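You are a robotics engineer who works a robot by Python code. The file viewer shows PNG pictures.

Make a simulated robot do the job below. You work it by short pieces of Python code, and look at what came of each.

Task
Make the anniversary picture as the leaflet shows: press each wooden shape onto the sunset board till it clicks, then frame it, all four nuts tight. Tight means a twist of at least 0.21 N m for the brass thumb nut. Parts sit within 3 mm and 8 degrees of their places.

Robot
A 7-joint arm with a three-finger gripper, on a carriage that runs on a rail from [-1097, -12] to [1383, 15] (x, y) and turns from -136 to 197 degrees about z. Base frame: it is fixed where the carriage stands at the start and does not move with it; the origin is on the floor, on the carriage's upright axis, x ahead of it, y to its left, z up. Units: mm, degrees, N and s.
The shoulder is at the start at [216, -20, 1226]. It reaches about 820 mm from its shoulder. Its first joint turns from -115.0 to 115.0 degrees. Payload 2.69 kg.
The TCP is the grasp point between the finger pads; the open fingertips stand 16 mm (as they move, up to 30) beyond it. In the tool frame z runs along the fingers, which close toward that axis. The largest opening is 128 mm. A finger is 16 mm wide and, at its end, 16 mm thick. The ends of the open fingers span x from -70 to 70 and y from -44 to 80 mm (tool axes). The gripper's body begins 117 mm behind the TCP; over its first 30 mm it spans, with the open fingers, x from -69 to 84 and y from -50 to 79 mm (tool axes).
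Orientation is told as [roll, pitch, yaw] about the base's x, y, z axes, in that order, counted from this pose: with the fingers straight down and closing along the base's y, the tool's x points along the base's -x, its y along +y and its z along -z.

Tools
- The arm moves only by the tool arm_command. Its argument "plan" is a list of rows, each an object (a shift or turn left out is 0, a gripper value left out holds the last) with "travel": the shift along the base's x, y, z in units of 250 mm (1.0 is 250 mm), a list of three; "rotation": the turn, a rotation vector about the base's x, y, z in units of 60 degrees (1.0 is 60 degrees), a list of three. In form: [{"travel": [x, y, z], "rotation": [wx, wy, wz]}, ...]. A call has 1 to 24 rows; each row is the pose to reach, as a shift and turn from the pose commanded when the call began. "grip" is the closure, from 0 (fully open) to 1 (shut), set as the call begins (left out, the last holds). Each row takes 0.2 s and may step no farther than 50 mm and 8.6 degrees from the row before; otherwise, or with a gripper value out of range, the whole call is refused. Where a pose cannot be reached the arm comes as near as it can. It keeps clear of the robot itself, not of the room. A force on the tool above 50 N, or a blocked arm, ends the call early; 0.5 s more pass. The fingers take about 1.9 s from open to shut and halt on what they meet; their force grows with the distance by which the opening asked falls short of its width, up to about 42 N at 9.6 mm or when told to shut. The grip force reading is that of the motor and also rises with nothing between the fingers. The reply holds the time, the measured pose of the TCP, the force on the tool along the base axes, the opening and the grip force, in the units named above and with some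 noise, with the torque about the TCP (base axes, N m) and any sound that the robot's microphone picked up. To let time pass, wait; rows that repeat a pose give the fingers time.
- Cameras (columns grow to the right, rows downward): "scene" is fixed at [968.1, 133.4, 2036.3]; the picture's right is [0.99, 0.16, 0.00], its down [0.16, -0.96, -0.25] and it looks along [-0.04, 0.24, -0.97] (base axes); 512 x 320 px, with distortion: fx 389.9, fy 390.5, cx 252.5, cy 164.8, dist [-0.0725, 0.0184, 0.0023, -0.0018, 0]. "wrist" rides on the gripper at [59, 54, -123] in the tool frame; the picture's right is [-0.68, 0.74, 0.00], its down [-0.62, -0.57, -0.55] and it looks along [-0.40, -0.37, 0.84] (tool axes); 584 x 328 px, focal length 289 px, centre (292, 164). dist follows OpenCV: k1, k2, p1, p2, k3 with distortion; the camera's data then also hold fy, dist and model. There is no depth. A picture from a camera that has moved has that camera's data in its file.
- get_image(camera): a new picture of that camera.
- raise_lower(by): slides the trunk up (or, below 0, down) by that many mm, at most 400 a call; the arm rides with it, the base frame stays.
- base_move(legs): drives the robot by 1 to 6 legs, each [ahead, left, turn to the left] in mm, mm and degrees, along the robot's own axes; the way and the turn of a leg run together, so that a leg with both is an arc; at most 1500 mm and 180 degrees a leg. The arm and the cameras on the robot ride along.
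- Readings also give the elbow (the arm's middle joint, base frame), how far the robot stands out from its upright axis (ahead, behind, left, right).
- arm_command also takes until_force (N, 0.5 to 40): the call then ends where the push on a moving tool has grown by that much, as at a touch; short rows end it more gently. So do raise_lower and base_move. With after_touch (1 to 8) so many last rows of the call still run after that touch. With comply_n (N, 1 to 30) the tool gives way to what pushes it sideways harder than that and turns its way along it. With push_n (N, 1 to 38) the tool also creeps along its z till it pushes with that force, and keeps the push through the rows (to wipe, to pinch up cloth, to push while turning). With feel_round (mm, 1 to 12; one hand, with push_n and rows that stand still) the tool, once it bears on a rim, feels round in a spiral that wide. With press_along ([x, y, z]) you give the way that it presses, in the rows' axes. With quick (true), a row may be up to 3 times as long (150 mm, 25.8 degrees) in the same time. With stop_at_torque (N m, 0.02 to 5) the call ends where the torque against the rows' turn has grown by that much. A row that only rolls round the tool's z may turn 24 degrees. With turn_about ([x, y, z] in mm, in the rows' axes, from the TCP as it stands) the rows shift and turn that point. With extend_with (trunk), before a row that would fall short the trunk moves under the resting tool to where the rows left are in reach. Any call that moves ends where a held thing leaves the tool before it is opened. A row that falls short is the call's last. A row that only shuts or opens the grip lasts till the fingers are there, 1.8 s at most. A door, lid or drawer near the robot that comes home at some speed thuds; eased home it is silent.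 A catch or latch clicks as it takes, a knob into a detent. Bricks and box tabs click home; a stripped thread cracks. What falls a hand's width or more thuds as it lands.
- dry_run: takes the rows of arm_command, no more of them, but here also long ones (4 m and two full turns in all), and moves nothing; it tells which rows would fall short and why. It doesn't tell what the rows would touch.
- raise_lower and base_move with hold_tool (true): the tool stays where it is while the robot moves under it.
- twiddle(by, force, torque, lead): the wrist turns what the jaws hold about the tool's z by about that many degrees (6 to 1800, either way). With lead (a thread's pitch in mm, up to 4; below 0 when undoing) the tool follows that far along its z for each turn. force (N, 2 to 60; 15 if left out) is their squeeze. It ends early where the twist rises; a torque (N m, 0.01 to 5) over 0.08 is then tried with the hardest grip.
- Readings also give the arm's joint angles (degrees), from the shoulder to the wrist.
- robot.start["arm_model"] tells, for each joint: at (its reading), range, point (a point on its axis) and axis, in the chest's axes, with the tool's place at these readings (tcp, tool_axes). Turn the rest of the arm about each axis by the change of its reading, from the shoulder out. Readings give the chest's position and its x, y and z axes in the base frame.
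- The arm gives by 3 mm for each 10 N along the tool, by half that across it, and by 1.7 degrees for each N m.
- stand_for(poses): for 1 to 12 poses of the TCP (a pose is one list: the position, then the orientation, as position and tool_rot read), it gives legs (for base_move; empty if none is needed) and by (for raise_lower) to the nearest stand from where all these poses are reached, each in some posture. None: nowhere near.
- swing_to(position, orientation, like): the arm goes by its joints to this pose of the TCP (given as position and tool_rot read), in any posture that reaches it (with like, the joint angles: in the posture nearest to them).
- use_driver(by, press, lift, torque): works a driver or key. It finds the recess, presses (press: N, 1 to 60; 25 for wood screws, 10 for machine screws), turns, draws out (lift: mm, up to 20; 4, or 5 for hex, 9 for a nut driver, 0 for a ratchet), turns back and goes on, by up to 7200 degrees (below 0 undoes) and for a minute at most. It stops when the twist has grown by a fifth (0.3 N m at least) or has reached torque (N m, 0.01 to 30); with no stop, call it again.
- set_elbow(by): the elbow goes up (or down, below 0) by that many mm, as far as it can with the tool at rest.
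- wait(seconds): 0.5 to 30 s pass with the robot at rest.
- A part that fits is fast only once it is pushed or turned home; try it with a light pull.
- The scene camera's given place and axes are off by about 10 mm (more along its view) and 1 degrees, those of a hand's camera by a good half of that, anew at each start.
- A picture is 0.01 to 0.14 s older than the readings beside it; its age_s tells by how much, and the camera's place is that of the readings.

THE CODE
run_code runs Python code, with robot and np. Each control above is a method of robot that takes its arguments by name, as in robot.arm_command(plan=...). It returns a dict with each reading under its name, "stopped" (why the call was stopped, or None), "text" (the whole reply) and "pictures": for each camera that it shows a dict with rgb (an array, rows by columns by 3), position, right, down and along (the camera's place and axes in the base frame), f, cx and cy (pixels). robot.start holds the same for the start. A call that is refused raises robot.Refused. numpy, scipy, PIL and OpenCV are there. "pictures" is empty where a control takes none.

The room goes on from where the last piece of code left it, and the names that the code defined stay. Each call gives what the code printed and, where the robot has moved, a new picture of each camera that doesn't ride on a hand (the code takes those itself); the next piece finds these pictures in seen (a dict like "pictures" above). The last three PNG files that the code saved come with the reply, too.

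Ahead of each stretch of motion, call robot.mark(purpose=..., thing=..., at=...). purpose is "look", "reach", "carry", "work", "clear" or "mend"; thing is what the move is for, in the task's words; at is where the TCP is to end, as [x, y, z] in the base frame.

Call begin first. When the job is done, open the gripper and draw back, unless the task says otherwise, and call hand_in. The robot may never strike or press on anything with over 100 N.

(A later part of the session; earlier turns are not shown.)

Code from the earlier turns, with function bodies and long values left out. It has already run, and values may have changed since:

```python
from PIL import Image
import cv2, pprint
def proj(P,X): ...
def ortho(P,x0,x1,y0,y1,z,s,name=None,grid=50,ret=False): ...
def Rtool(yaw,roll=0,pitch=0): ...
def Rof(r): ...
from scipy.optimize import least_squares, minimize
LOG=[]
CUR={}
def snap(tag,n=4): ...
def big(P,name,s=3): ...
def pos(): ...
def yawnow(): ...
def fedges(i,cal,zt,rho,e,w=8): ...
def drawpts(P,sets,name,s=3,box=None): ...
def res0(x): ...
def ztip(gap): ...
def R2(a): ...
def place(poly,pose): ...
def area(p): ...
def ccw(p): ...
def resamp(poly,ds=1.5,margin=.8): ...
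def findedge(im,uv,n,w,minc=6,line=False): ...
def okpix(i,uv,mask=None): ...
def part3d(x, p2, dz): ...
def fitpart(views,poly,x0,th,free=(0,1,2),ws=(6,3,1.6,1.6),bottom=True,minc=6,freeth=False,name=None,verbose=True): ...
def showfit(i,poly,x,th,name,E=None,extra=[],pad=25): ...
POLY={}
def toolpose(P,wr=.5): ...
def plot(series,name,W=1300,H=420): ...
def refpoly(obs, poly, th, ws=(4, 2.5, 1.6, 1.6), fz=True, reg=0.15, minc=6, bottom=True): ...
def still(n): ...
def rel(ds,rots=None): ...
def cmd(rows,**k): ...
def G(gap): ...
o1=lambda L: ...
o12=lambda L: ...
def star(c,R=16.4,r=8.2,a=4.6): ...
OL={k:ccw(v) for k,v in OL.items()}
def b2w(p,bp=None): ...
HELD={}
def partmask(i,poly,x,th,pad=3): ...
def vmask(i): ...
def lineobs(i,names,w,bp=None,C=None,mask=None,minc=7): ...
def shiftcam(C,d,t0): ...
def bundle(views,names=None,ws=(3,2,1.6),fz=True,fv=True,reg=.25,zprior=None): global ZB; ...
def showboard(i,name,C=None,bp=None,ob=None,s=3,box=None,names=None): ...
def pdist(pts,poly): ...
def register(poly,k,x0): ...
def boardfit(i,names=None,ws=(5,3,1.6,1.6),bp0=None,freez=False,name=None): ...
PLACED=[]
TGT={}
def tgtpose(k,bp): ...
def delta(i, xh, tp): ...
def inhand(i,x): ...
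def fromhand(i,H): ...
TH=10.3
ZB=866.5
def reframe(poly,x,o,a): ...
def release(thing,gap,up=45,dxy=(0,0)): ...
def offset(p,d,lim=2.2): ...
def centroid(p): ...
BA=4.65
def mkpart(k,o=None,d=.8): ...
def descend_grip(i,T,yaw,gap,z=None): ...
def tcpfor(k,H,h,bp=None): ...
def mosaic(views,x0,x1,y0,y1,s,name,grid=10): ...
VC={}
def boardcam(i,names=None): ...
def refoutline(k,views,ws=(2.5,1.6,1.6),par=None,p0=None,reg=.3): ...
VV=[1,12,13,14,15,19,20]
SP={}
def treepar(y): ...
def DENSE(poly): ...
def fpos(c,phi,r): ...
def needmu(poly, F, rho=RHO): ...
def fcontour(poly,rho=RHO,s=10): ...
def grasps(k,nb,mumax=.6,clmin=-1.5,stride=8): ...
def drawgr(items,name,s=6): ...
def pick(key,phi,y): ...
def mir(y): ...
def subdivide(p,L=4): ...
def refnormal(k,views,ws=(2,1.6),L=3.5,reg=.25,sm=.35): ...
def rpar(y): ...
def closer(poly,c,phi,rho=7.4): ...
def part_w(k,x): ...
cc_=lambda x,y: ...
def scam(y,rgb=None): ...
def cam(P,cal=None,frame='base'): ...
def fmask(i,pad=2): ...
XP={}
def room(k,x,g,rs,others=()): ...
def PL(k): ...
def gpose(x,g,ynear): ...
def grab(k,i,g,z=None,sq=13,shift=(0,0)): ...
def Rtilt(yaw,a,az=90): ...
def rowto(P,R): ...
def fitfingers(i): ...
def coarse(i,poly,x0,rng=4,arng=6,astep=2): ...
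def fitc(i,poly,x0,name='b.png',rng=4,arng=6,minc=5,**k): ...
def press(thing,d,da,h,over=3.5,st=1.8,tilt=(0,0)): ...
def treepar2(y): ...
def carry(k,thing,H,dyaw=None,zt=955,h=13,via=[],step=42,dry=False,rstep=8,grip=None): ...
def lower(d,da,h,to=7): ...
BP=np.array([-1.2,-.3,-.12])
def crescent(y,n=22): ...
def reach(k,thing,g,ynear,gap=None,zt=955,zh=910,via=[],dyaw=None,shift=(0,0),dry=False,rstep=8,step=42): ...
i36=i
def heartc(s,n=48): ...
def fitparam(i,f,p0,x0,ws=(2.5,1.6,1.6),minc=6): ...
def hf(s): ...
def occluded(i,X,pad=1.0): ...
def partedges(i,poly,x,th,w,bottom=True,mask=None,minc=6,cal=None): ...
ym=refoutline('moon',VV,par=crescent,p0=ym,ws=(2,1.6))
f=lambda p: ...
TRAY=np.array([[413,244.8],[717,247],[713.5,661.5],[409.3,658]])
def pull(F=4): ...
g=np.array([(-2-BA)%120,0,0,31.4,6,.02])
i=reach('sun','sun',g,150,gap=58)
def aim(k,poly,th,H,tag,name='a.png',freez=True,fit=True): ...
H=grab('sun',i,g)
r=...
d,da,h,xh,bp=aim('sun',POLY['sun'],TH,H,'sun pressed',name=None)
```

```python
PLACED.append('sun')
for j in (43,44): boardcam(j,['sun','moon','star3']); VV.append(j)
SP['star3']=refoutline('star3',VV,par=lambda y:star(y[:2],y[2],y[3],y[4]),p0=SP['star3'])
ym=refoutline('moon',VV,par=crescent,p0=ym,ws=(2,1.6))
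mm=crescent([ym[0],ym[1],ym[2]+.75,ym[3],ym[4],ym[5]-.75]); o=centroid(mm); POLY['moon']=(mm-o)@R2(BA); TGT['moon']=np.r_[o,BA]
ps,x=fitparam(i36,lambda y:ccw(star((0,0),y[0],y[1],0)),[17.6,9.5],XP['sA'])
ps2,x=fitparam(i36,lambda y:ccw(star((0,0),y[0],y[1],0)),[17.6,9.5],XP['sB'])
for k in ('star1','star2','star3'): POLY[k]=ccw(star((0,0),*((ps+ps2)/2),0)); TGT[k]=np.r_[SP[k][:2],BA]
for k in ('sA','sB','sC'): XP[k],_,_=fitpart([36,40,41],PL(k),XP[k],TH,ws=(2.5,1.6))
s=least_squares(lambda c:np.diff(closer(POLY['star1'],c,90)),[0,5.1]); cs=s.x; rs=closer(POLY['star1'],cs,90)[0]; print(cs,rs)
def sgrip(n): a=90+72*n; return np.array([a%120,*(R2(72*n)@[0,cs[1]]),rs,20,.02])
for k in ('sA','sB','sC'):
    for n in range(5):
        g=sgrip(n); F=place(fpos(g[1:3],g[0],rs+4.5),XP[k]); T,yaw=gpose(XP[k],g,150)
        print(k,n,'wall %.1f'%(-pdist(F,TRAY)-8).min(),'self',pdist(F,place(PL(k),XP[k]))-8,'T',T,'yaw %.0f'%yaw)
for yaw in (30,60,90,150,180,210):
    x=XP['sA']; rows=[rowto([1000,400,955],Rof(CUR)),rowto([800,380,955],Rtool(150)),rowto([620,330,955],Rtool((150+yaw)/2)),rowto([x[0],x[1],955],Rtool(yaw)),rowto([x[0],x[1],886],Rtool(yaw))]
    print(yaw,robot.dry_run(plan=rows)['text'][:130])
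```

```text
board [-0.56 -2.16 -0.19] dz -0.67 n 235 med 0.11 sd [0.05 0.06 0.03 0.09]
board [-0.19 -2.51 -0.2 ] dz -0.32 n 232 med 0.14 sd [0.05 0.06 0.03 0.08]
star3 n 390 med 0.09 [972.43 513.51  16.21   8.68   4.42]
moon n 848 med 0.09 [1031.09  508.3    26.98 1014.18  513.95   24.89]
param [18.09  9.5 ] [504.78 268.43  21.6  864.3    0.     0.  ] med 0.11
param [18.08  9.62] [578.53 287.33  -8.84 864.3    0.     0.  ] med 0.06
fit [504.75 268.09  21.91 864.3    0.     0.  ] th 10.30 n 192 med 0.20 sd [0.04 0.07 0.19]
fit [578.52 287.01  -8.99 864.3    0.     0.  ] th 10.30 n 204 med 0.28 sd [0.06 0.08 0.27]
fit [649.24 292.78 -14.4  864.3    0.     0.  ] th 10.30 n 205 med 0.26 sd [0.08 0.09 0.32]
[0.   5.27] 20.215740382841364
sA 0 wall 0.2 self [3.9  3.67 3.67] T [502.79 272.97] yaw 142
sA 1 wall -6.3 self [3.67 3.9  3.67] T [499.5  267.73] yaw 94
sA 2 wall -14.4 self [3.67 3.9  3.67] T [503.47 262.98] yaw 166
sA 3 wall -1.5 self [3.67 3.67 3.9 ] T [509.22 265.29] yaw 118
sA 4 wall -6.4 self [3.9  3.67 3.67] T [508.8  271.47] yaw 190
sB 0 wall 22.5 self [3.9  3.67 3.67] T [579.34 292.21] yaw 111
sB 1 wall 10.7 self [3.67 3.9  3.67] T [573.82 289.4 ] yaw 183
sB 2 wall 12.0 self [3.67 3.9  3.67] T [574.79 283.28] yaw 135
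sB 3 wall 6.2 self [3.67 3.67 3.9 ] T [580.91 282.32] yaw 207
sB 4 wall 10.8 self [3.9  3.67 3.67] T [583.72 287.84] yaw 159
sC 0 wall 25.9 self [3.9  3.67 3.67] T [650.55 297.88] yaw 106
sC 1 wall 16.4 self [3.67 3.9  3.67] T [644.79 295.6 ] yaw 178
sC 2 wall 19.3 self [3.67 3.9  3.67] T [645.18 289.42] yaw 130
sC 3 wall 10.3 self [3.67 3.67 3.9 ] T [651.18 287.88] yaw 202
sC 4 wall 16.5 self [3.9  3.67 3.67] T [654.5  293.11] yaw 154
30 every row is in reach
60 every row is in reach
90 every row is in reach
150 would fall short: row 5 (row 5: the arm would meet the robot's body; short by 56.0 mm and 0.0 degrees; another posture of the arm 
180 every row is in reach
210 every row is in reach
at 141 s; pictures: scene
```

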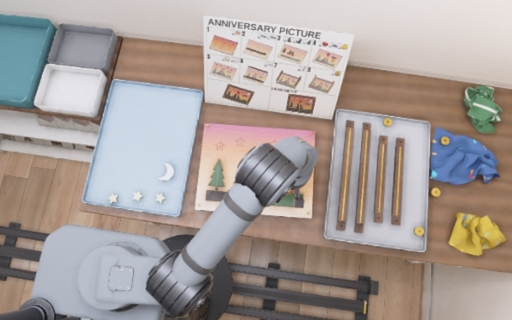

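```python
def boardrect(y): return ccw(np.array([[-1,-1],[1,-1],[1,1],[-1,1]])*y[3:5]/2@R2(y[2]).T+y[:2])
def edgeobs(i,C,w,bp=np.zeros(3),poly=None,z=None,mask=None,minc=8):
    poly=BR if poly is None else poly; z=ZB if z is None else z
    p,n,ix=resamp(poly,3,4); X=np.c_[b2w(p,bp),np.full(len(p),z)]; ok=(X-C['position'])@C['along']>30
    p,n,ix,X=p[ok],n[ok],ix[ok],X[ok]; uv=proj(C,X); m=vmask(i) if mask is None else mask
    tg=proj(C,np.c_[b2w(p+np.c_[-n[:,1],n[:,0]],bp),np.full(len(p),z)])-uv; nn=np.c_[tg[:,1],-tg[:,0]]; nn/=np.linalg.norm(nn,axis=1,keepdims=True)
    ok=okpix(i,uv,m); sep=np.abs(((proj(C,X-[0,0,16])-uv)*nn).sum(1)); fac=((C['position'][:2]-X[:,:2])*n).sum(1)>0; ok&=~fac|(sep>4)
    if not ok.any(): return None
    off,good,_=findedge(C['rgb'],uv[ok],nn[ok],w,minc); k=np.where(ok)[0][good]
    return dict(p=p[k],ix=ix[k],uv=uv[k]+nn[k]*off[good,None],nn=nn[k]) if len(k) else None
yb=np.array([929,426.8,4.65,357,279.]); views=sorted(VC)
for w in (5,2.5,1.6):
    BR=boardrect(yb); ob=[(VC[i],edgeobs(i,VC[i],w)) for i in views]; ob=[(C,e) for C,e in ob if e]
    def res(y):
        pl=boardrect(y); out=[]
        for C,e in ob:
            j=e['ix'][:,0].astype(int); t=e['ix'][:,1:2]; p=pl[j]*(1-t)+pl[(j+1)%4]*t
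            out.append(((proj(C,np.c_[p,np.full(len(p),ZB)])-e['uv'])*e['nn']).sum(1))
        return np.concatenate(out)
    s=least_squares(res,yb,loss='cauchy',f_scale=.5); yb=s.x
BR=boardrect(yb); print(yb,BR,np.median(np.abs(s.fun)),len(s.fun))
for (C,e) in ob:
    rr=((proj(C,np.c_[e['p'],np.full(len(e['p']),ZB)])-e['uv'])*e['nn']).sum(1); print([ (k,round(float(np.median(rr[e['ix'][:,0]==k])),2)) for k in range(4) if (e['ix'][:,0]==k).sum()>5],end=' | ')
STUD=np.array([[-165,-126],[165,-126],[165,126],[-165,126.]])@R2(yb[2]).T+yb[:2]
it=[]
for i in views:
    for k,sd in enumerate(STUD):
        X=np.r_[sd,ZB+15]
        if (X-VC[i]['position'])@VC[i]['along']<30: continue
        uv=proj(VC[i],X)
        if okpix(i,uv,vmask(i))[0] and np.linalg.norm(X-VC[i]['position'])<290: it.append((i,k,uv[0]))
print([(i,k) for i,k,_ in it])
def studtiles(it,name,zs=(0,30),half=32,s=5,cols=5,C=None):
    T=[]
    for i,k,uv in it:
        Cc=C or VC[i]; n=2*half*s; g=(np.arange(n)-n/2+.5)/s; X,Y=np.meshgrid(g+uv[0],g+uv[1])
        t=np.clip(cv2.remap(Cc['rgb'].astype(np.float32),X.astype(np.float32),Y.astype(np.float32),cv2.INTER_LANCZOS4),0,255).astype(np.uint8)
        a=np.linspace(0,2*np.pi,14,endpoint=False)
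        for z in zs:
            for q in proj(Cc,np.c_[STUD[k]+SR*np.c_[np.cos(a),np.sin(a)],np.full(14,ZB+z)]): cv2.circle(t,tuple(int(v) for v in ((q-uv)*s+n/2-.5)*16),14,(255,0,0),-1,cv2.LINE_AA,4)
        cv2.putText(t,'%s s%d'%(i,k),(3,12),0,.45,(0,0,255)); T.append(t)
    while len(T)%cols: T.append(np.zeros_like(T[0]))
    Image.fromarray(np.vstack([np.hstack(T[i:i+cols]) for i in range(0,len(T),cols)])).save(name)
SR=2.8; studtiles(it[:20],'a.png')
```

```text
[929.24 426.61   4.72 355.12 278.56] [[ 763.73  273.2 ]
 [1117.65  302.41]
 [1094.74  580.02]
 [ 740.82  550.81]] 0.18667845674501887 2423
[(0, -0.21), (1, 0.12), (2, 0.55)] | [(1, 0.15), (2, 0.07), (3, 0.48)] | [(0, 0.21), (1, -0.09), (3, 0.2)] | [(0, 0.03), (1, -0.03), (3, 0.09)] | [(0, 0.1), (1, -0.17), (3, 0.36)] | [(0, 0.16), (1, 0.02), (2, -0.07)] | [(0, -0.05), (1, 0.12), (2, -0.02)] | [(0, -0.37), (1, 0.12), (2, 0.02)] | [(0, -0.49), (1, 0.01), (2, -0.11)] | [(1, 0.06), (2, -0.24), (3, -0.31)] | [(1, -0.2), (2, -0.08), (3, 0.01)] | [(0, 0.26), (2, 0.2), (3, -0.13)] | [(0, 0.1), (2, 0.14), (3, -0.22)] | [(0, 0.49), (2, 0.41), (3, 0.01)] | [(1, -0.14), (2, -0.02), (3, -0.33)] | [(1, -0.21), (2, -0.17), (3, -0.4)] | [(0, -0.97), (2, -0.41), (3, -0.6)] | [(0, -0.29), (2, -0.71)] | [(12, 0), (13, 0), (14, 0), (15, 0), (19, 1), (20, 1), (23, 1), (33, 3), (34, 3), (35, 3), (38, 3), (39, 3), (43, 2), (44, 2)]
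at 141 s; pictures: a.png
```

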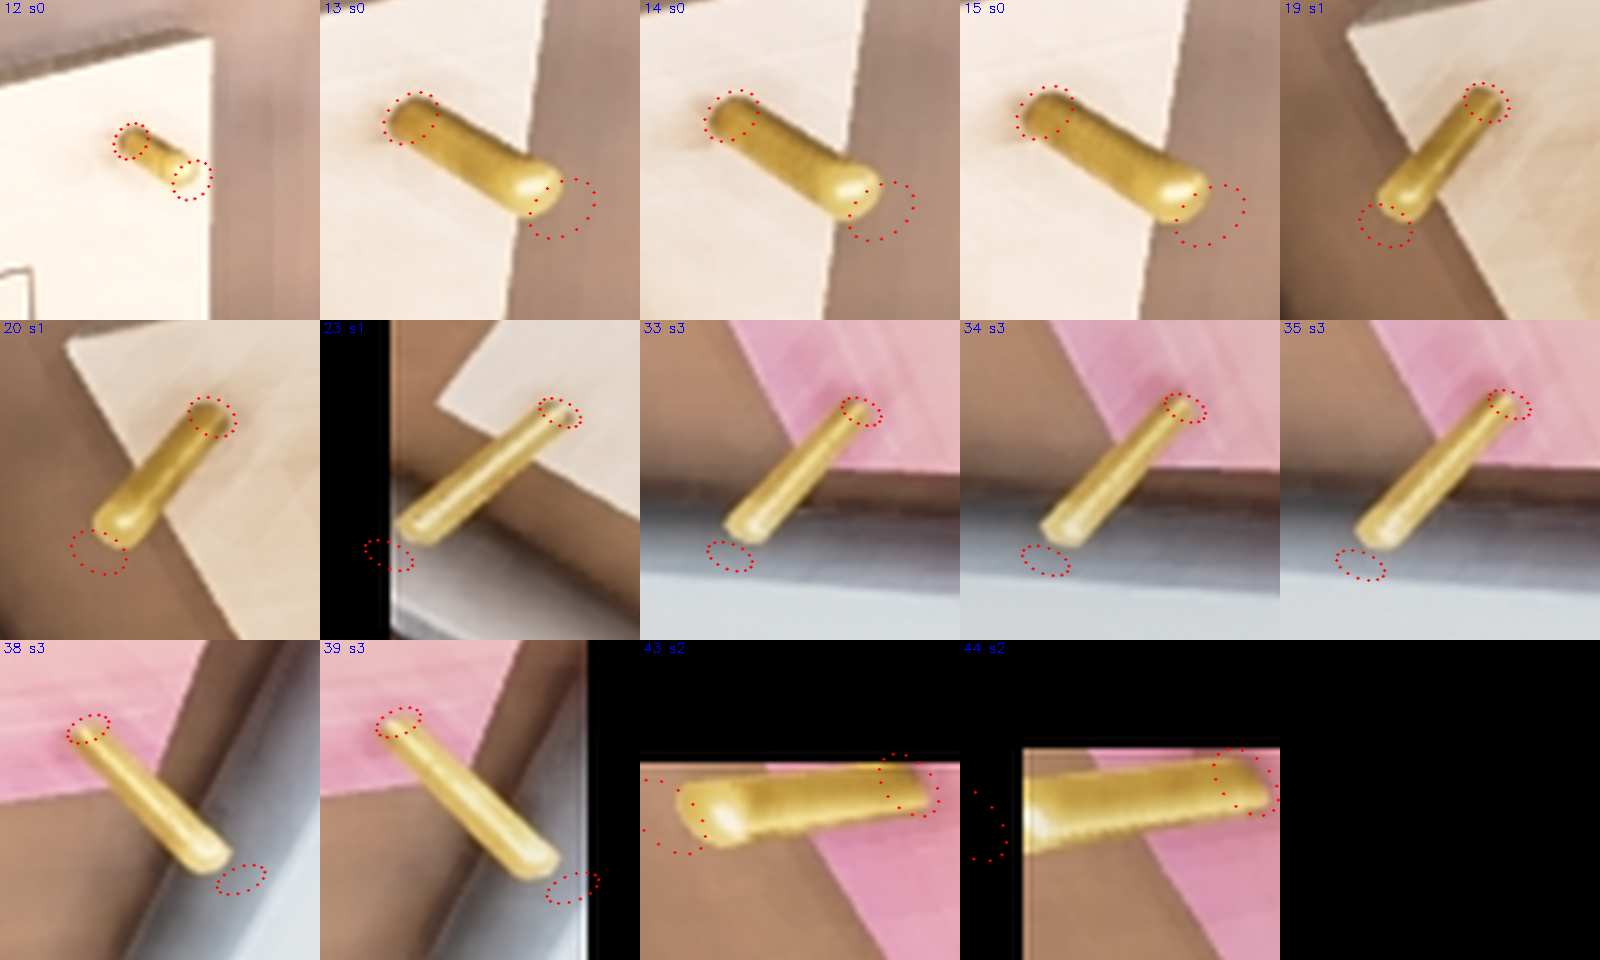

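```python
def boardfit(i,names=None,ws=(5,3,1.6,1.6),bp0=None,freez=False,name=None,we=.5):
    names=[k for k in (names or OL) if k not in PLACED]; bp=(BP if bp0 is None else bp0).copy(); C=cam(i); m=vmask(i); dz=0
    for w in ws:
        D=dict(C); D['position']=C['position']+[0,0,dz]
        ob=lineobs(i,names,w,bp,D,m); e=edgeobs(i,D,w,bp,mask=m)
        al=[(o,1) for o in ob]+([(e,we)] if e else [])
        def res(y):
            return np.r_[np.concatenate([wt*((proj(C,np.c_[b2w(e['p'],y[:3]),np.full(len(e['p']),ZB-y[3])])-e['uv'])*e['nn']).sum(1) for e,wt in al]),(y[3]+.6)*(.5 if freez else 100)]
        s=least_squares(res,np.r_[bp,dz],loss='cauchy',f_scale=max(.4,w/4)); bp=s.x[:3]; dz=s.x[3]
    print('board',bp,'dz %.2f'%dz,'n',len(s.fun),'med %.2f'%np.median(np.abs(s.fun)),'sd',np.sqrt(np.diag(np.linalg.pinv(s.jac.T@s.jac)))*.5)
    if name:
        D=dict(C); D['position']=C['position']+[0,0,dz]; showboard(i,name,D,bp,[o for o,_ in al],names=names or ['sun'])
    return bp,dz
PLACED.remove('sun'); boardfit(47,freez=True); boardfit(48,freez=True); PLACED.append('sun')
g=sgrip(0)
r=release('sun',53,40)
i=reach('sA','star',g,22,gap=31,shift=(0,1),dyaw=-129)
if i: ortho(cam(i),460,560,230,310,868,9,'c.png',grid=10)
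```

```text
board [-0.4  -0.86 -0.07] dz -0.74 n 246 med 0.11 sd [0.08 0.11 0.06 0.13]
board [-0.82 -1.   -0.02] dz 0.64 n 211 med 0.09 sd [0.07 0.18 0.06 0.18]
t=142.5 pos [1029.6, 395.1, 940.4] rot [-0.1, 0.1, 151.2] F [0.0, -0.5, 0.0] M [0.01, 0.0, -0.01] gap 52.7 gf 0.0 q [84.9, -51.1, 47.6, 105.6, -8.2, 31.0, -101.8]  
   >> joints allow a turn about the tool's z of: [280.0, -70.0]
to [502.79 273.97] 21.91232028942447 -129.2876797105755 20 every row is in reach
t=146.7 pos [502.5, 273.7, 908.4] rot [0.3, 0.0, 21.7] F [-0.1, 0.2, 0.3] M [0.02, 0.01, -0.02] gap 30.6 gf 0.2 q [50.5, -119.7, 47.8, 123.9, -3.4, 9.4, 136.8]  
   >> joints allow a turn about the tool's z of: [40.0, -360.0]
snap 49 above sA [ 428.1  300.9 1032.8] [0. 0. 0.]
fit [505.23 267.33  21.65 864.3    0.     0.  ] th 10.30 n 63 med 0.11 sd [0.08 0.07 0.29]
at 147 s; pictures: scene, b.png, a.png, c.png
```

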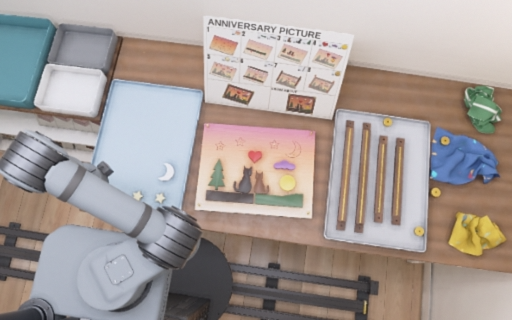

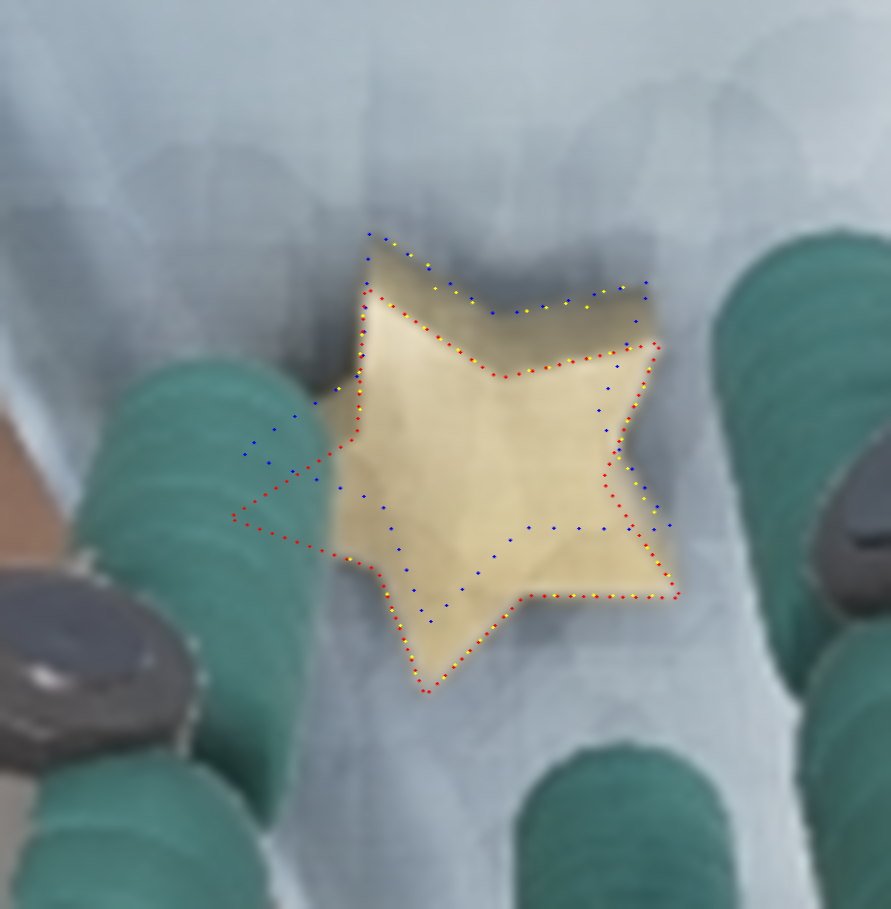

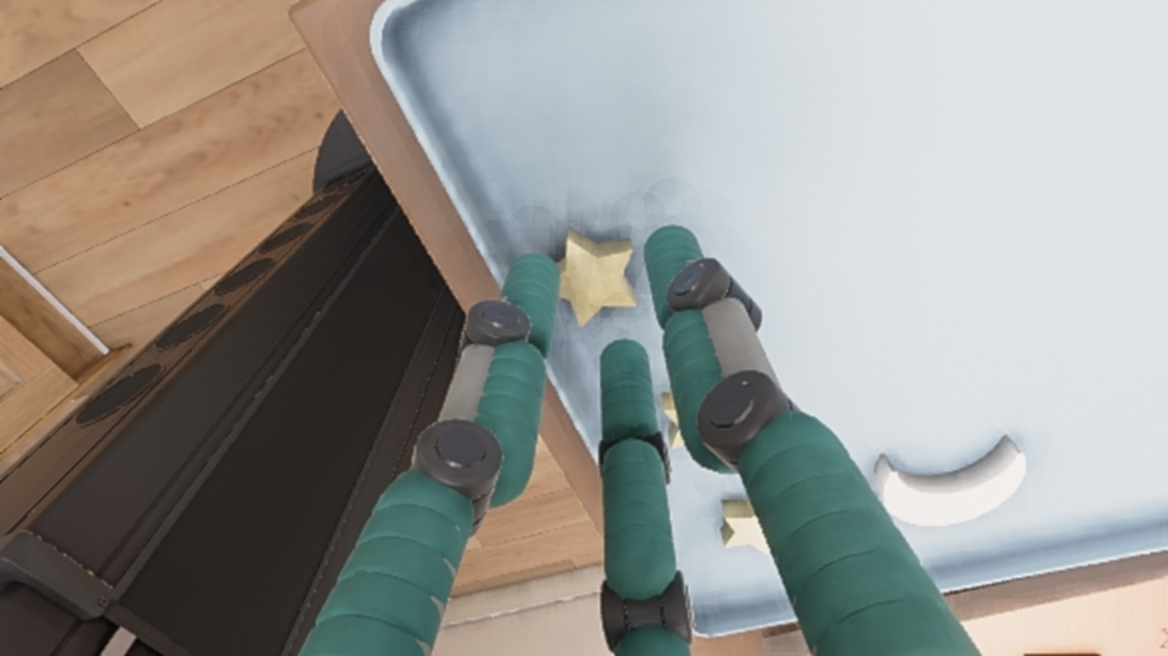

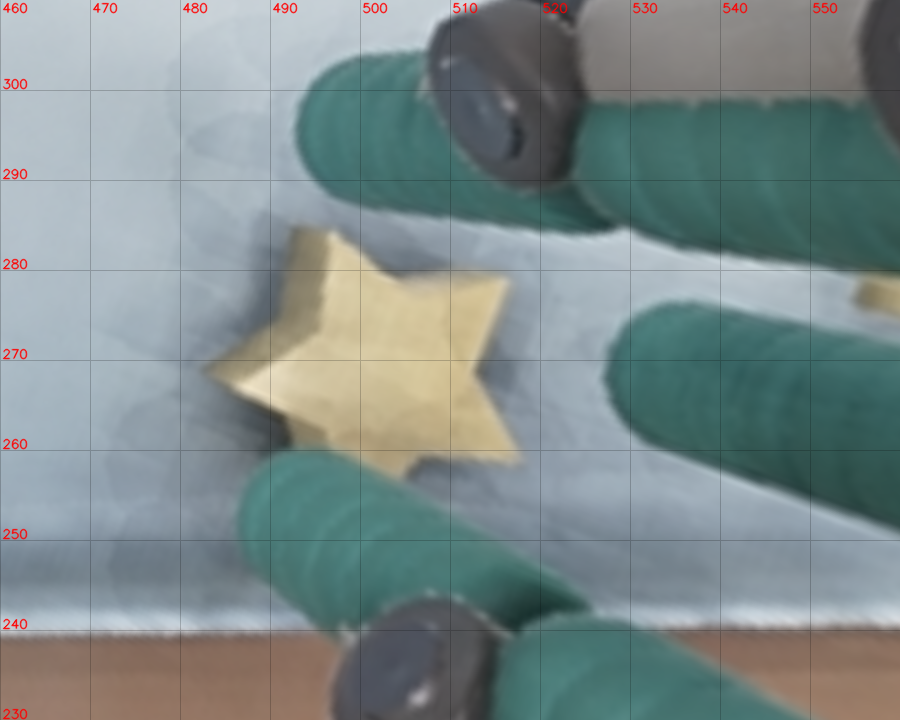

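```python
import inspect
print(pos(), yawnow(), i, g, XP['sA'], TGT)
```

```text
[502.5 273.7 908.4] 21.7 49 [90.    0.    5.27 20.22 20.    0.02] [505.23 267.33  21.65 864.3    0.     0.  ] {'black': array([862.27, 325.82,   4.8 ]), 'green': array([1011.54,  338.91,    4.65]), 'bcat': array([900.72, 380.77,   4.65]), 'rcat': array([947.66, 379.3 ,   4.74]), 'tree': array([814.45, 385.05,   4.65]), 'heart': array([918.15, 466.89,   4.56]), 'cloud': array([1013.52,  450.18,    4.65]), 'sun': array([1030.18,  397.07,    4.65]), 'star1': array([804.4 , 483.02,   4.65]), 'star2': array([864.83, 507.11,   4.65]), 'star3': array([972.43, 513.51,   4.65]), 'moon': array([1041.3 ,  504.9 ,    4.65])}
at 147 s; pictures: none, as the robot has not moved
```

```python
P=robot.get_image(camera='wrist')['pictures']['wrist']; big(P,'a.png',2)
```

```text
at 147 s; pictures: a.png
```

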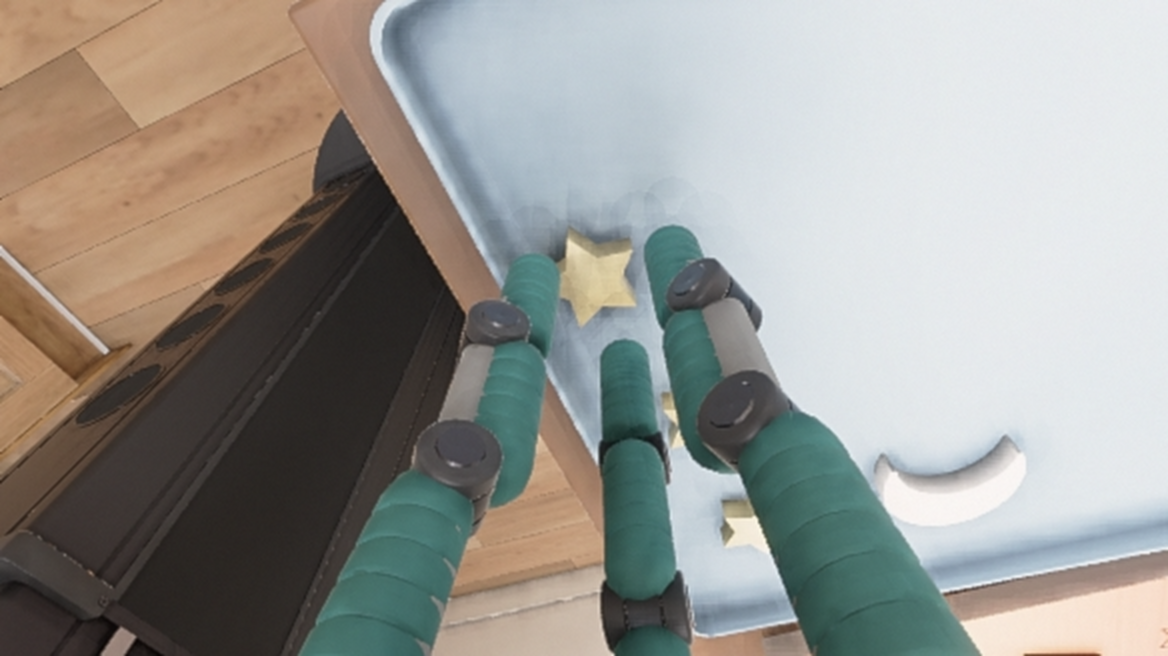

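```python
H=grab('sA',i,g,shift=(0,0.3)); big(LOG[-1],'a.png',2)
```

```text
t=148.0 pos [502.7, 274.5, 885.1] rot [-0.3, 0.1, 21.7] F [-0.6, -0.5, 0.3] M [0.0, 0.0, -0.01] gap 30.6 gf 0.1 q [50.3, -119.3, 52.3, 122.6, 1.9, 6.0, 133.0]  
   >> joints allow a turn about the tool's z of: [40.0, -360.0]
t=148.9 pos [502.8, 274.5, 885.1] rot [-0.3, 0.1, 21.7] F [-0.1, 0.3, 0.5] M [-0.04, 0.01, -0.02] gap 25.7 gf 41.7 q [50.3, -119.3, 52.3, 122.6, 1.9, 6.0, 132.9]  
   >> mean force: [-0.39, 0.11, 0.05]
   >> joints allow a turn about the tool's z of: [40.0, -360.0]
snap 50 sA gripped [ 428.4  300.4 1009.4] [0. 0. 0.]
fit [505.63 269.43  16.79 864.3    0.     0.  ] th 10.30 n 47 med 0.13 sd [0.09 0.08 0.36]
H [-0.27 -4.39 21.32] grip centre [-0.63  4.45] phi 94.9 r 21.0 planned [90.    0.    5.27 20.22]
at 149 s; pictures: scene, b.png, a.png
```

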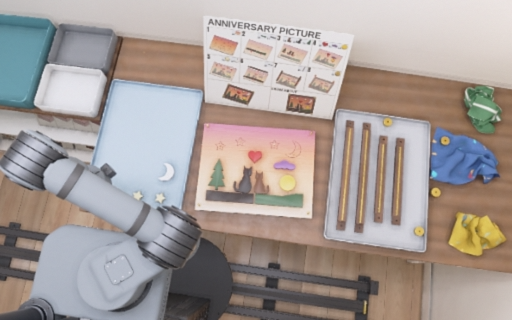

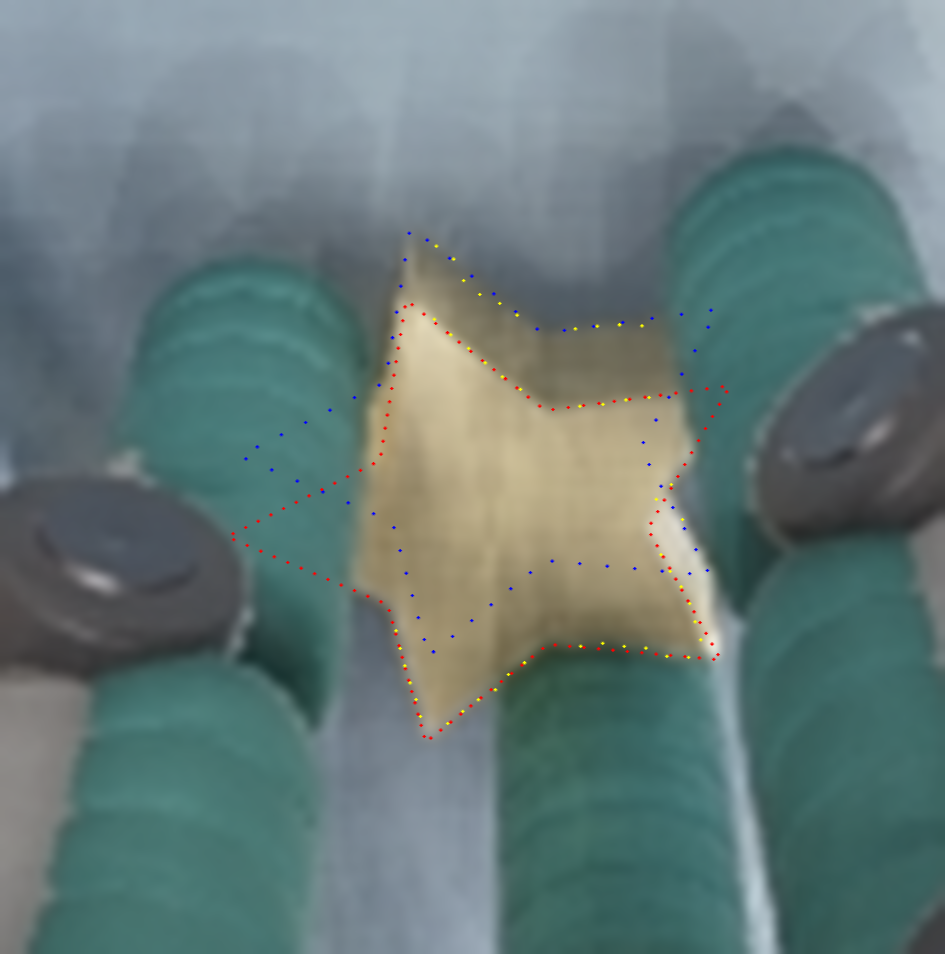

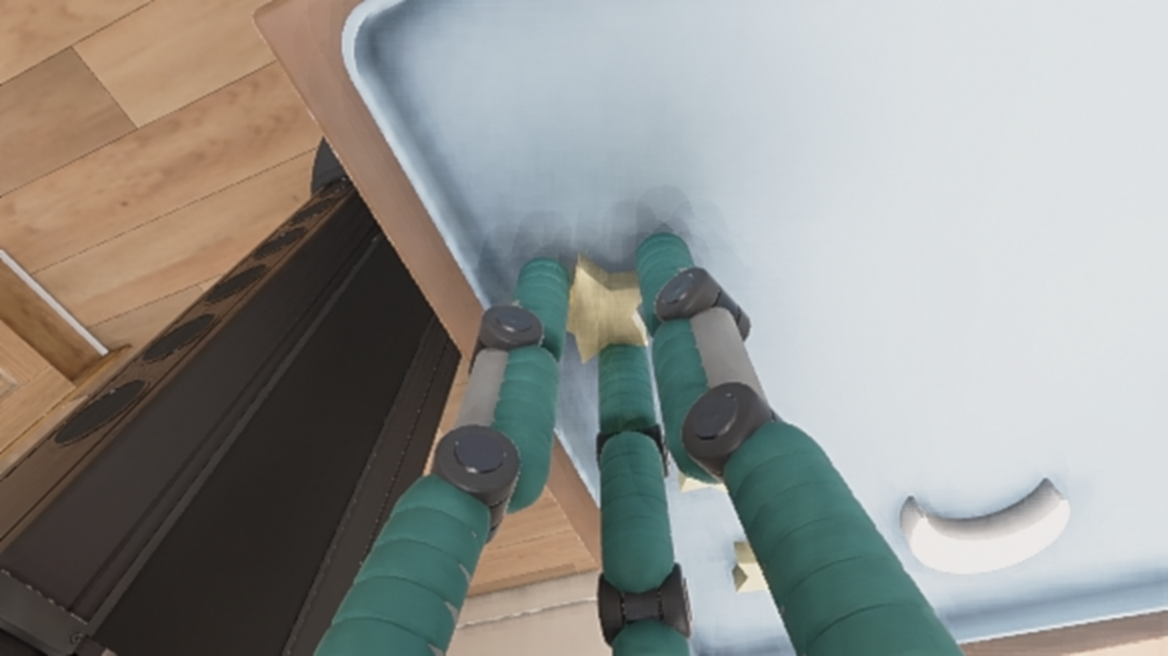

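```python
TGT['star1'][2]=BA+72
r=carry('star1','star',H)
if r:
    d,da,h,xh,bp=aim('star1',POLY['star1'],TH,H,'over star1'); big(LOG[-1],'b.png',2)
```

```text
to [798.94 483.36 911.12] 81.50785894529514 59.80785894529515 14 every row is in reach
t=152.1 pos [800.3, 482.8, 911.6] rot [0.2, -0.1, 81.7] F [0.6, 0.9, -0.7] M [-0.03, 0.02, 0.01] gap 26.3 gf 41.9 q [63.8, -64.5, 50.6, 112.7, -4.0, 19.1, 4.1]  
   >> joints allow a turn about the tool's z of: [170.0, -170.0]
snap 51 over star1 [ 739.7  431.  1036.2] [0. 0. 0.]
fit [804.58 483.11  75.07 890.75   0.26   0.49] th 10.30 n 48 med 0.09 sd [0.07 0.09 0.33]
board [ 0.27 -0.52 -0.19] dz -0.07 n 105 med 0.06 sd [0.26 0.23 0.09 0.25]
AIM d [ 0.28 -0.29] da 1.39 height 13.88 tilt [0.26 0.49]
at 152 s; pictures: scene, a.png, b.png
```

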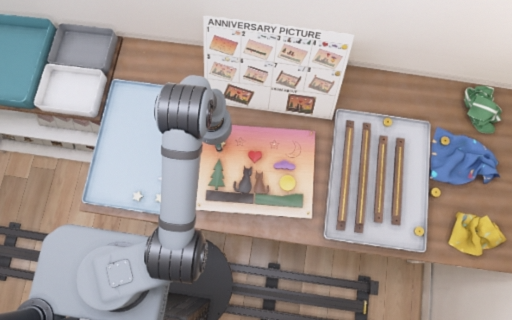

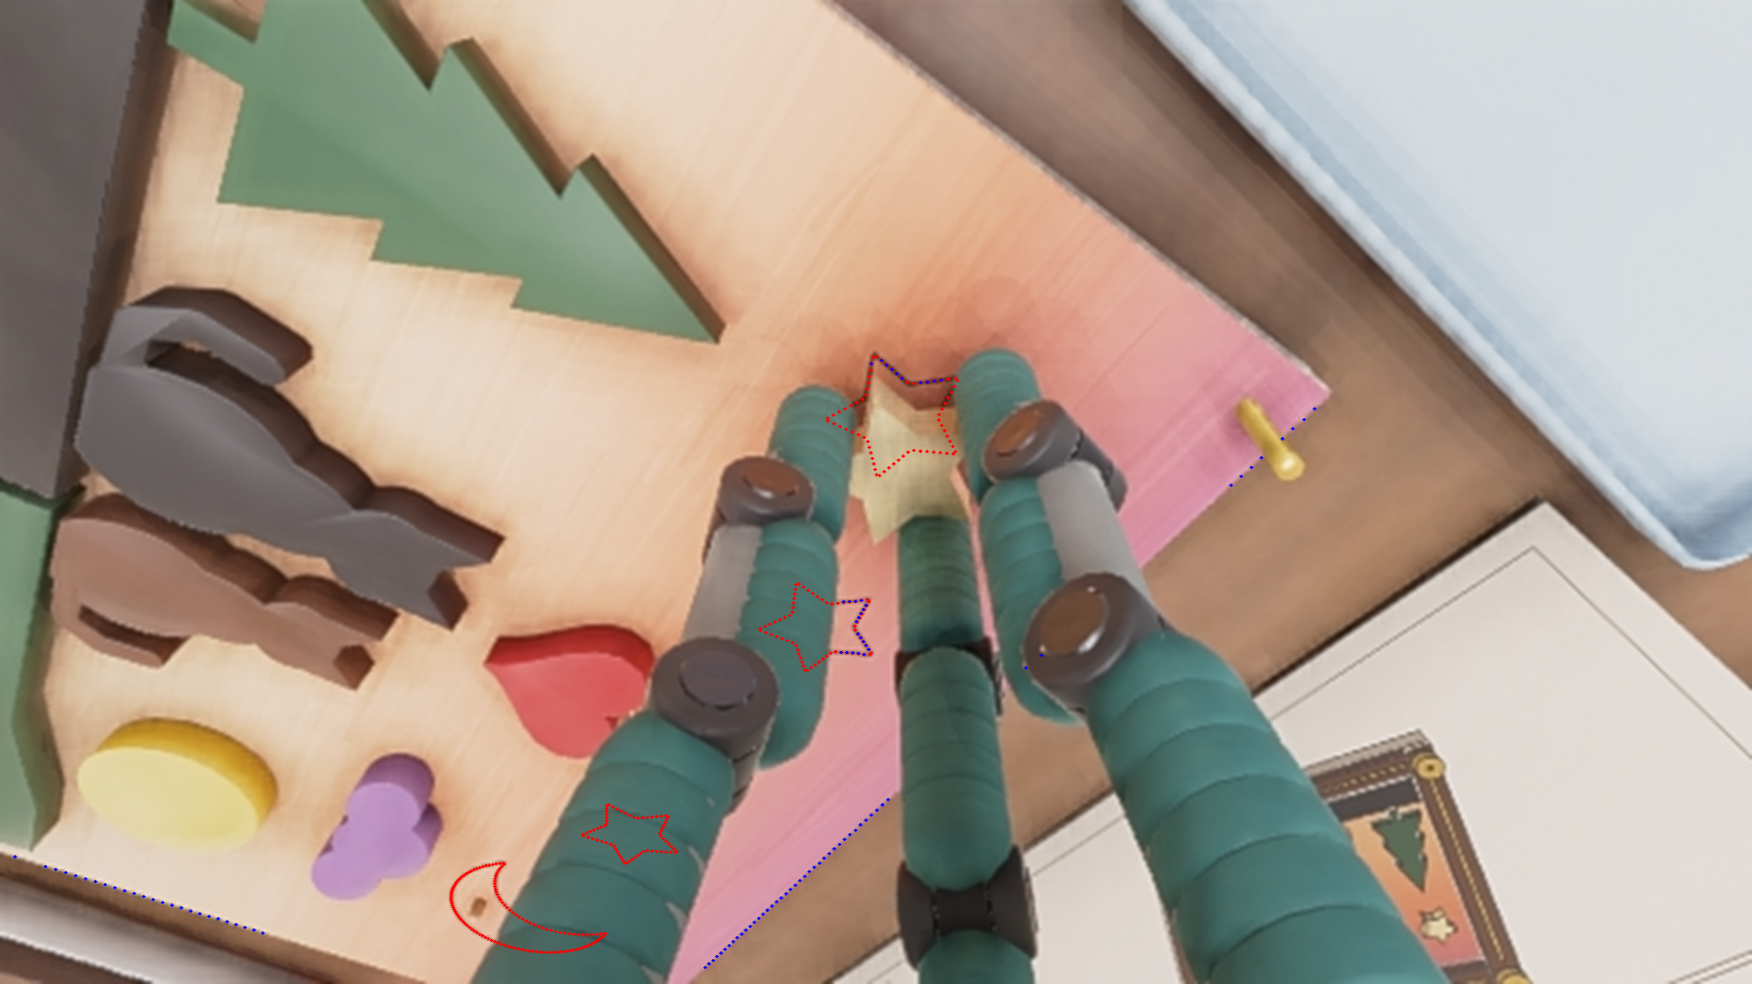

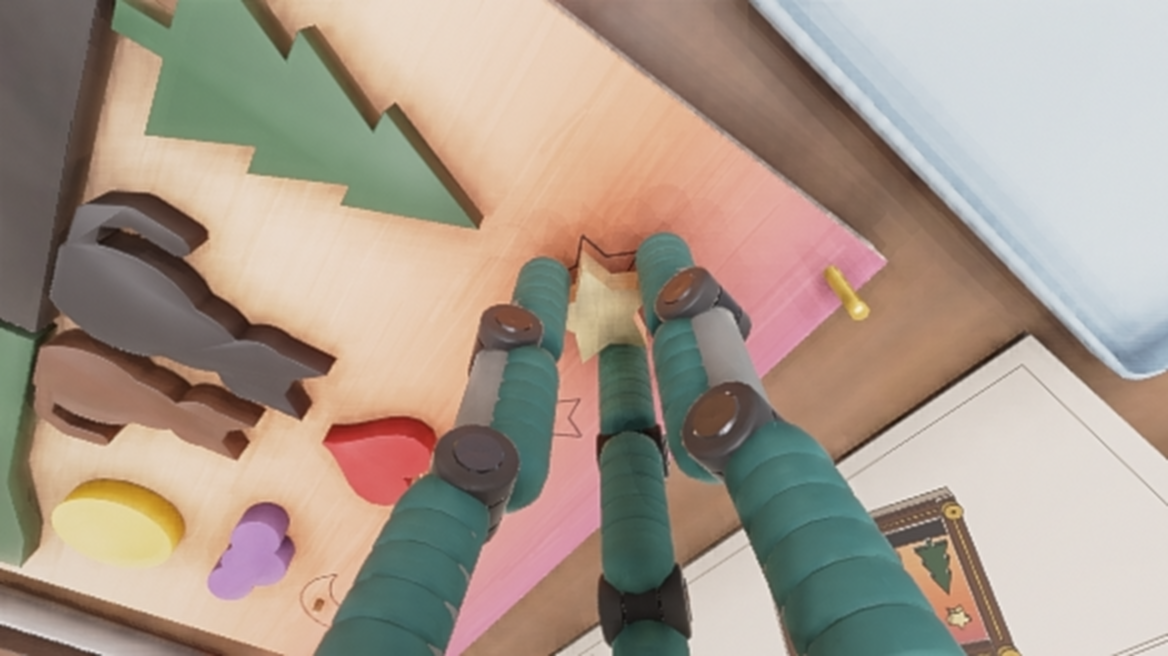

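```python
r=press('star',d,da,h,over=4.3,tilt=xh[4:]); P=snap('star1 pressed',2); big(P,'a.png',2)
```

```text
t=154.4 pos [799.3, 482.2, 899.0] rot [-0.3, -0.4, 83.0] F [3.1, -1.4, 13.6] M [-0.02, 0.0, 0.02] gap 26.3 gf 41.8 q [63.6, -64.7, 53.0, 112.4, -5.5, 16.5, 6.0]  
   >> joints allow a turn about the tool's z of: [160.0, -170.0]
   >> heard: snap
snap 52 star1 pressed [ 738.3  428.2 1022.2] [0. 0. 0.]
at 154 s; pictures: scene, a.png
```

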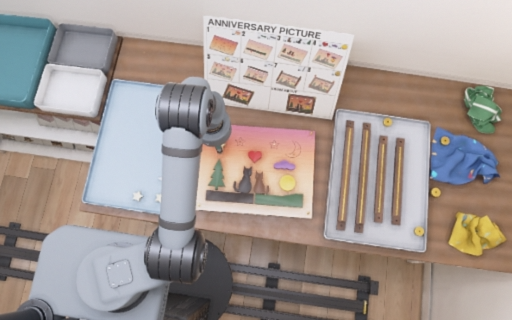

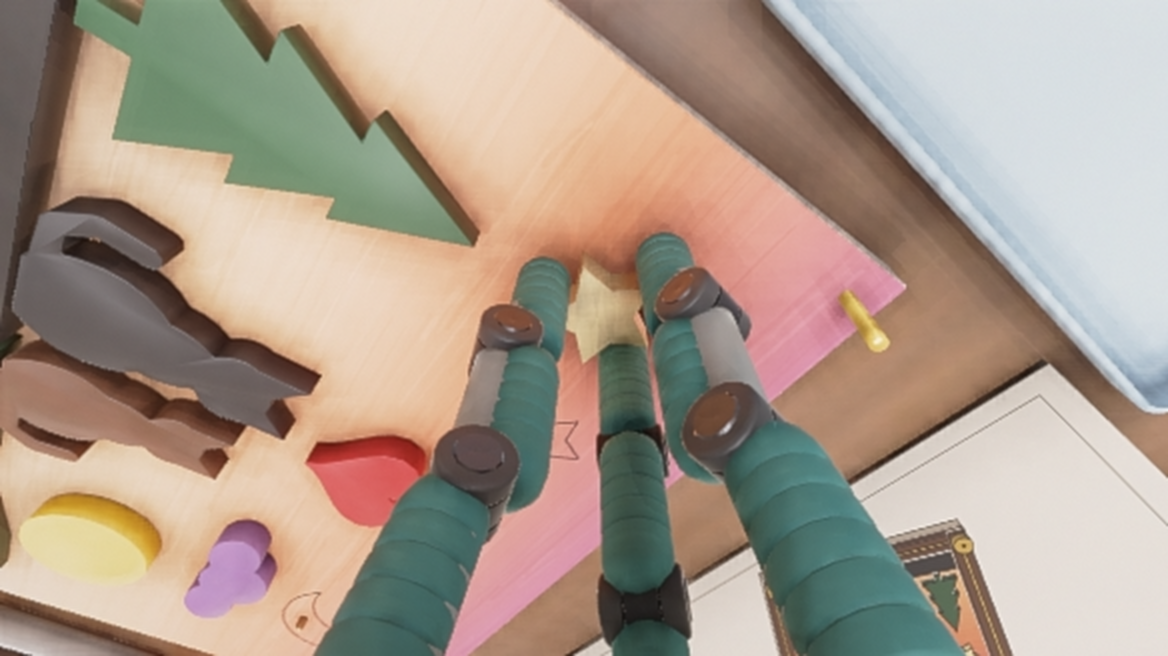

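```python
r=pull(4)
if r['contact_force'][2]<-2:
    PLACED.append('star1'); r=release('star',33,45)
    P=snap('star1 released',3); big(P,'a.png',2)
    print(XP['sB'],XP['sC'],XP['moon'])
    for k,ns in (('sB',(0,2,4,1,3)),('sC',(0,2,4,1,3))):
        for n in ns:
            print(k,n,gpose(XP[k],sgrip(n),110)); room(k,XP[k],sgrip(n),[24.6],others=[q for q in('sB','sC','moon') if q!=k])
```

```text
t=155.4 pos [798.6, 482.0, 900.7] rot [-0.3, -0.2, 83.0] F [0.8, 0.1, -0.7] M [0.01, -0.06, 0.0] gap 26.3 gf 41.7 q [63.4, -64.6, 52.5, 112.7, -5.5, 17.0, 5.8]  
   >> mean force: [2.05, 0.39, -1.47]
   >> joints allow a turn about the tool's z of: [160.0, -170.0]
   >> heard: pop
at 155 s; pictures: scene
```

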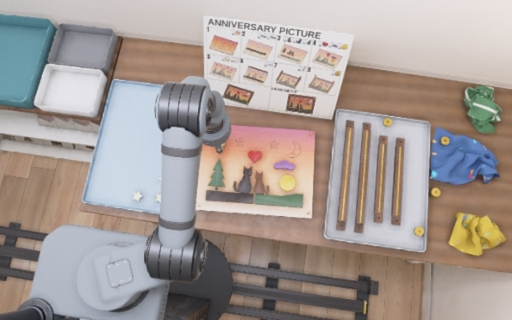

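```python
d,da,h,xh,bp=aim('star1',POLY['star1'],TH,H,'star1 popped'); 
showfit(len(LOG)-1,POLY['star1'],xh,TH,'b.png')
x2,_,_=fitpart([len(LOG)-1],POLY['star1'],xh,TH,free=(0,1,2,3,4,5),ws=(1.6,1.6))
x3,_,_=fitpart([52],POLY['star1'],fromhand(52,H),TH,free=(0,1,2),ws=(2.5,1.6,1.6)); print(fromhand(52,H)); boardfit(52,freez=True)
```

```text
snap 53 star1 popped [ 738.9  428.7 1025.4] [0. 0. 0.]
fit [803.38 482.64  76.16 880.25   0.33  -0.  ] th 10.30 n 48 med 0.16 sd [0.08 0.1  0.37]
board [-0.5   0.04 -0.2 ] dz -0.14 n 88 med 0.08 sd [0.48 0.36 0.12 0.35]
AIM d [0.72 0.85] da 0.29 height 3.31 tilt [ 0.33 -0.  ]
fit [804.06 483.41  75.5  878.79  -1.04  -0.97] th 10.30 n 37 med 0.07 sd [0.5  0.47 0.65 1.11 1.85 0.92]
fit [803.52 482.74  76.28 877.9    0.52  -0.02] th 10.30 n 47 med 0.16 sd [0.08 0.11 0.4 ]
[803.88 482.37  78.02 877.9    0.52  -0.02]
board [-1.89 -0.96 -0.27] dz -0.76 n 93 med 0.14 sd [0.39 0.33 0.11 0.32]
at 155 s; pictures: a.png, b.png
```

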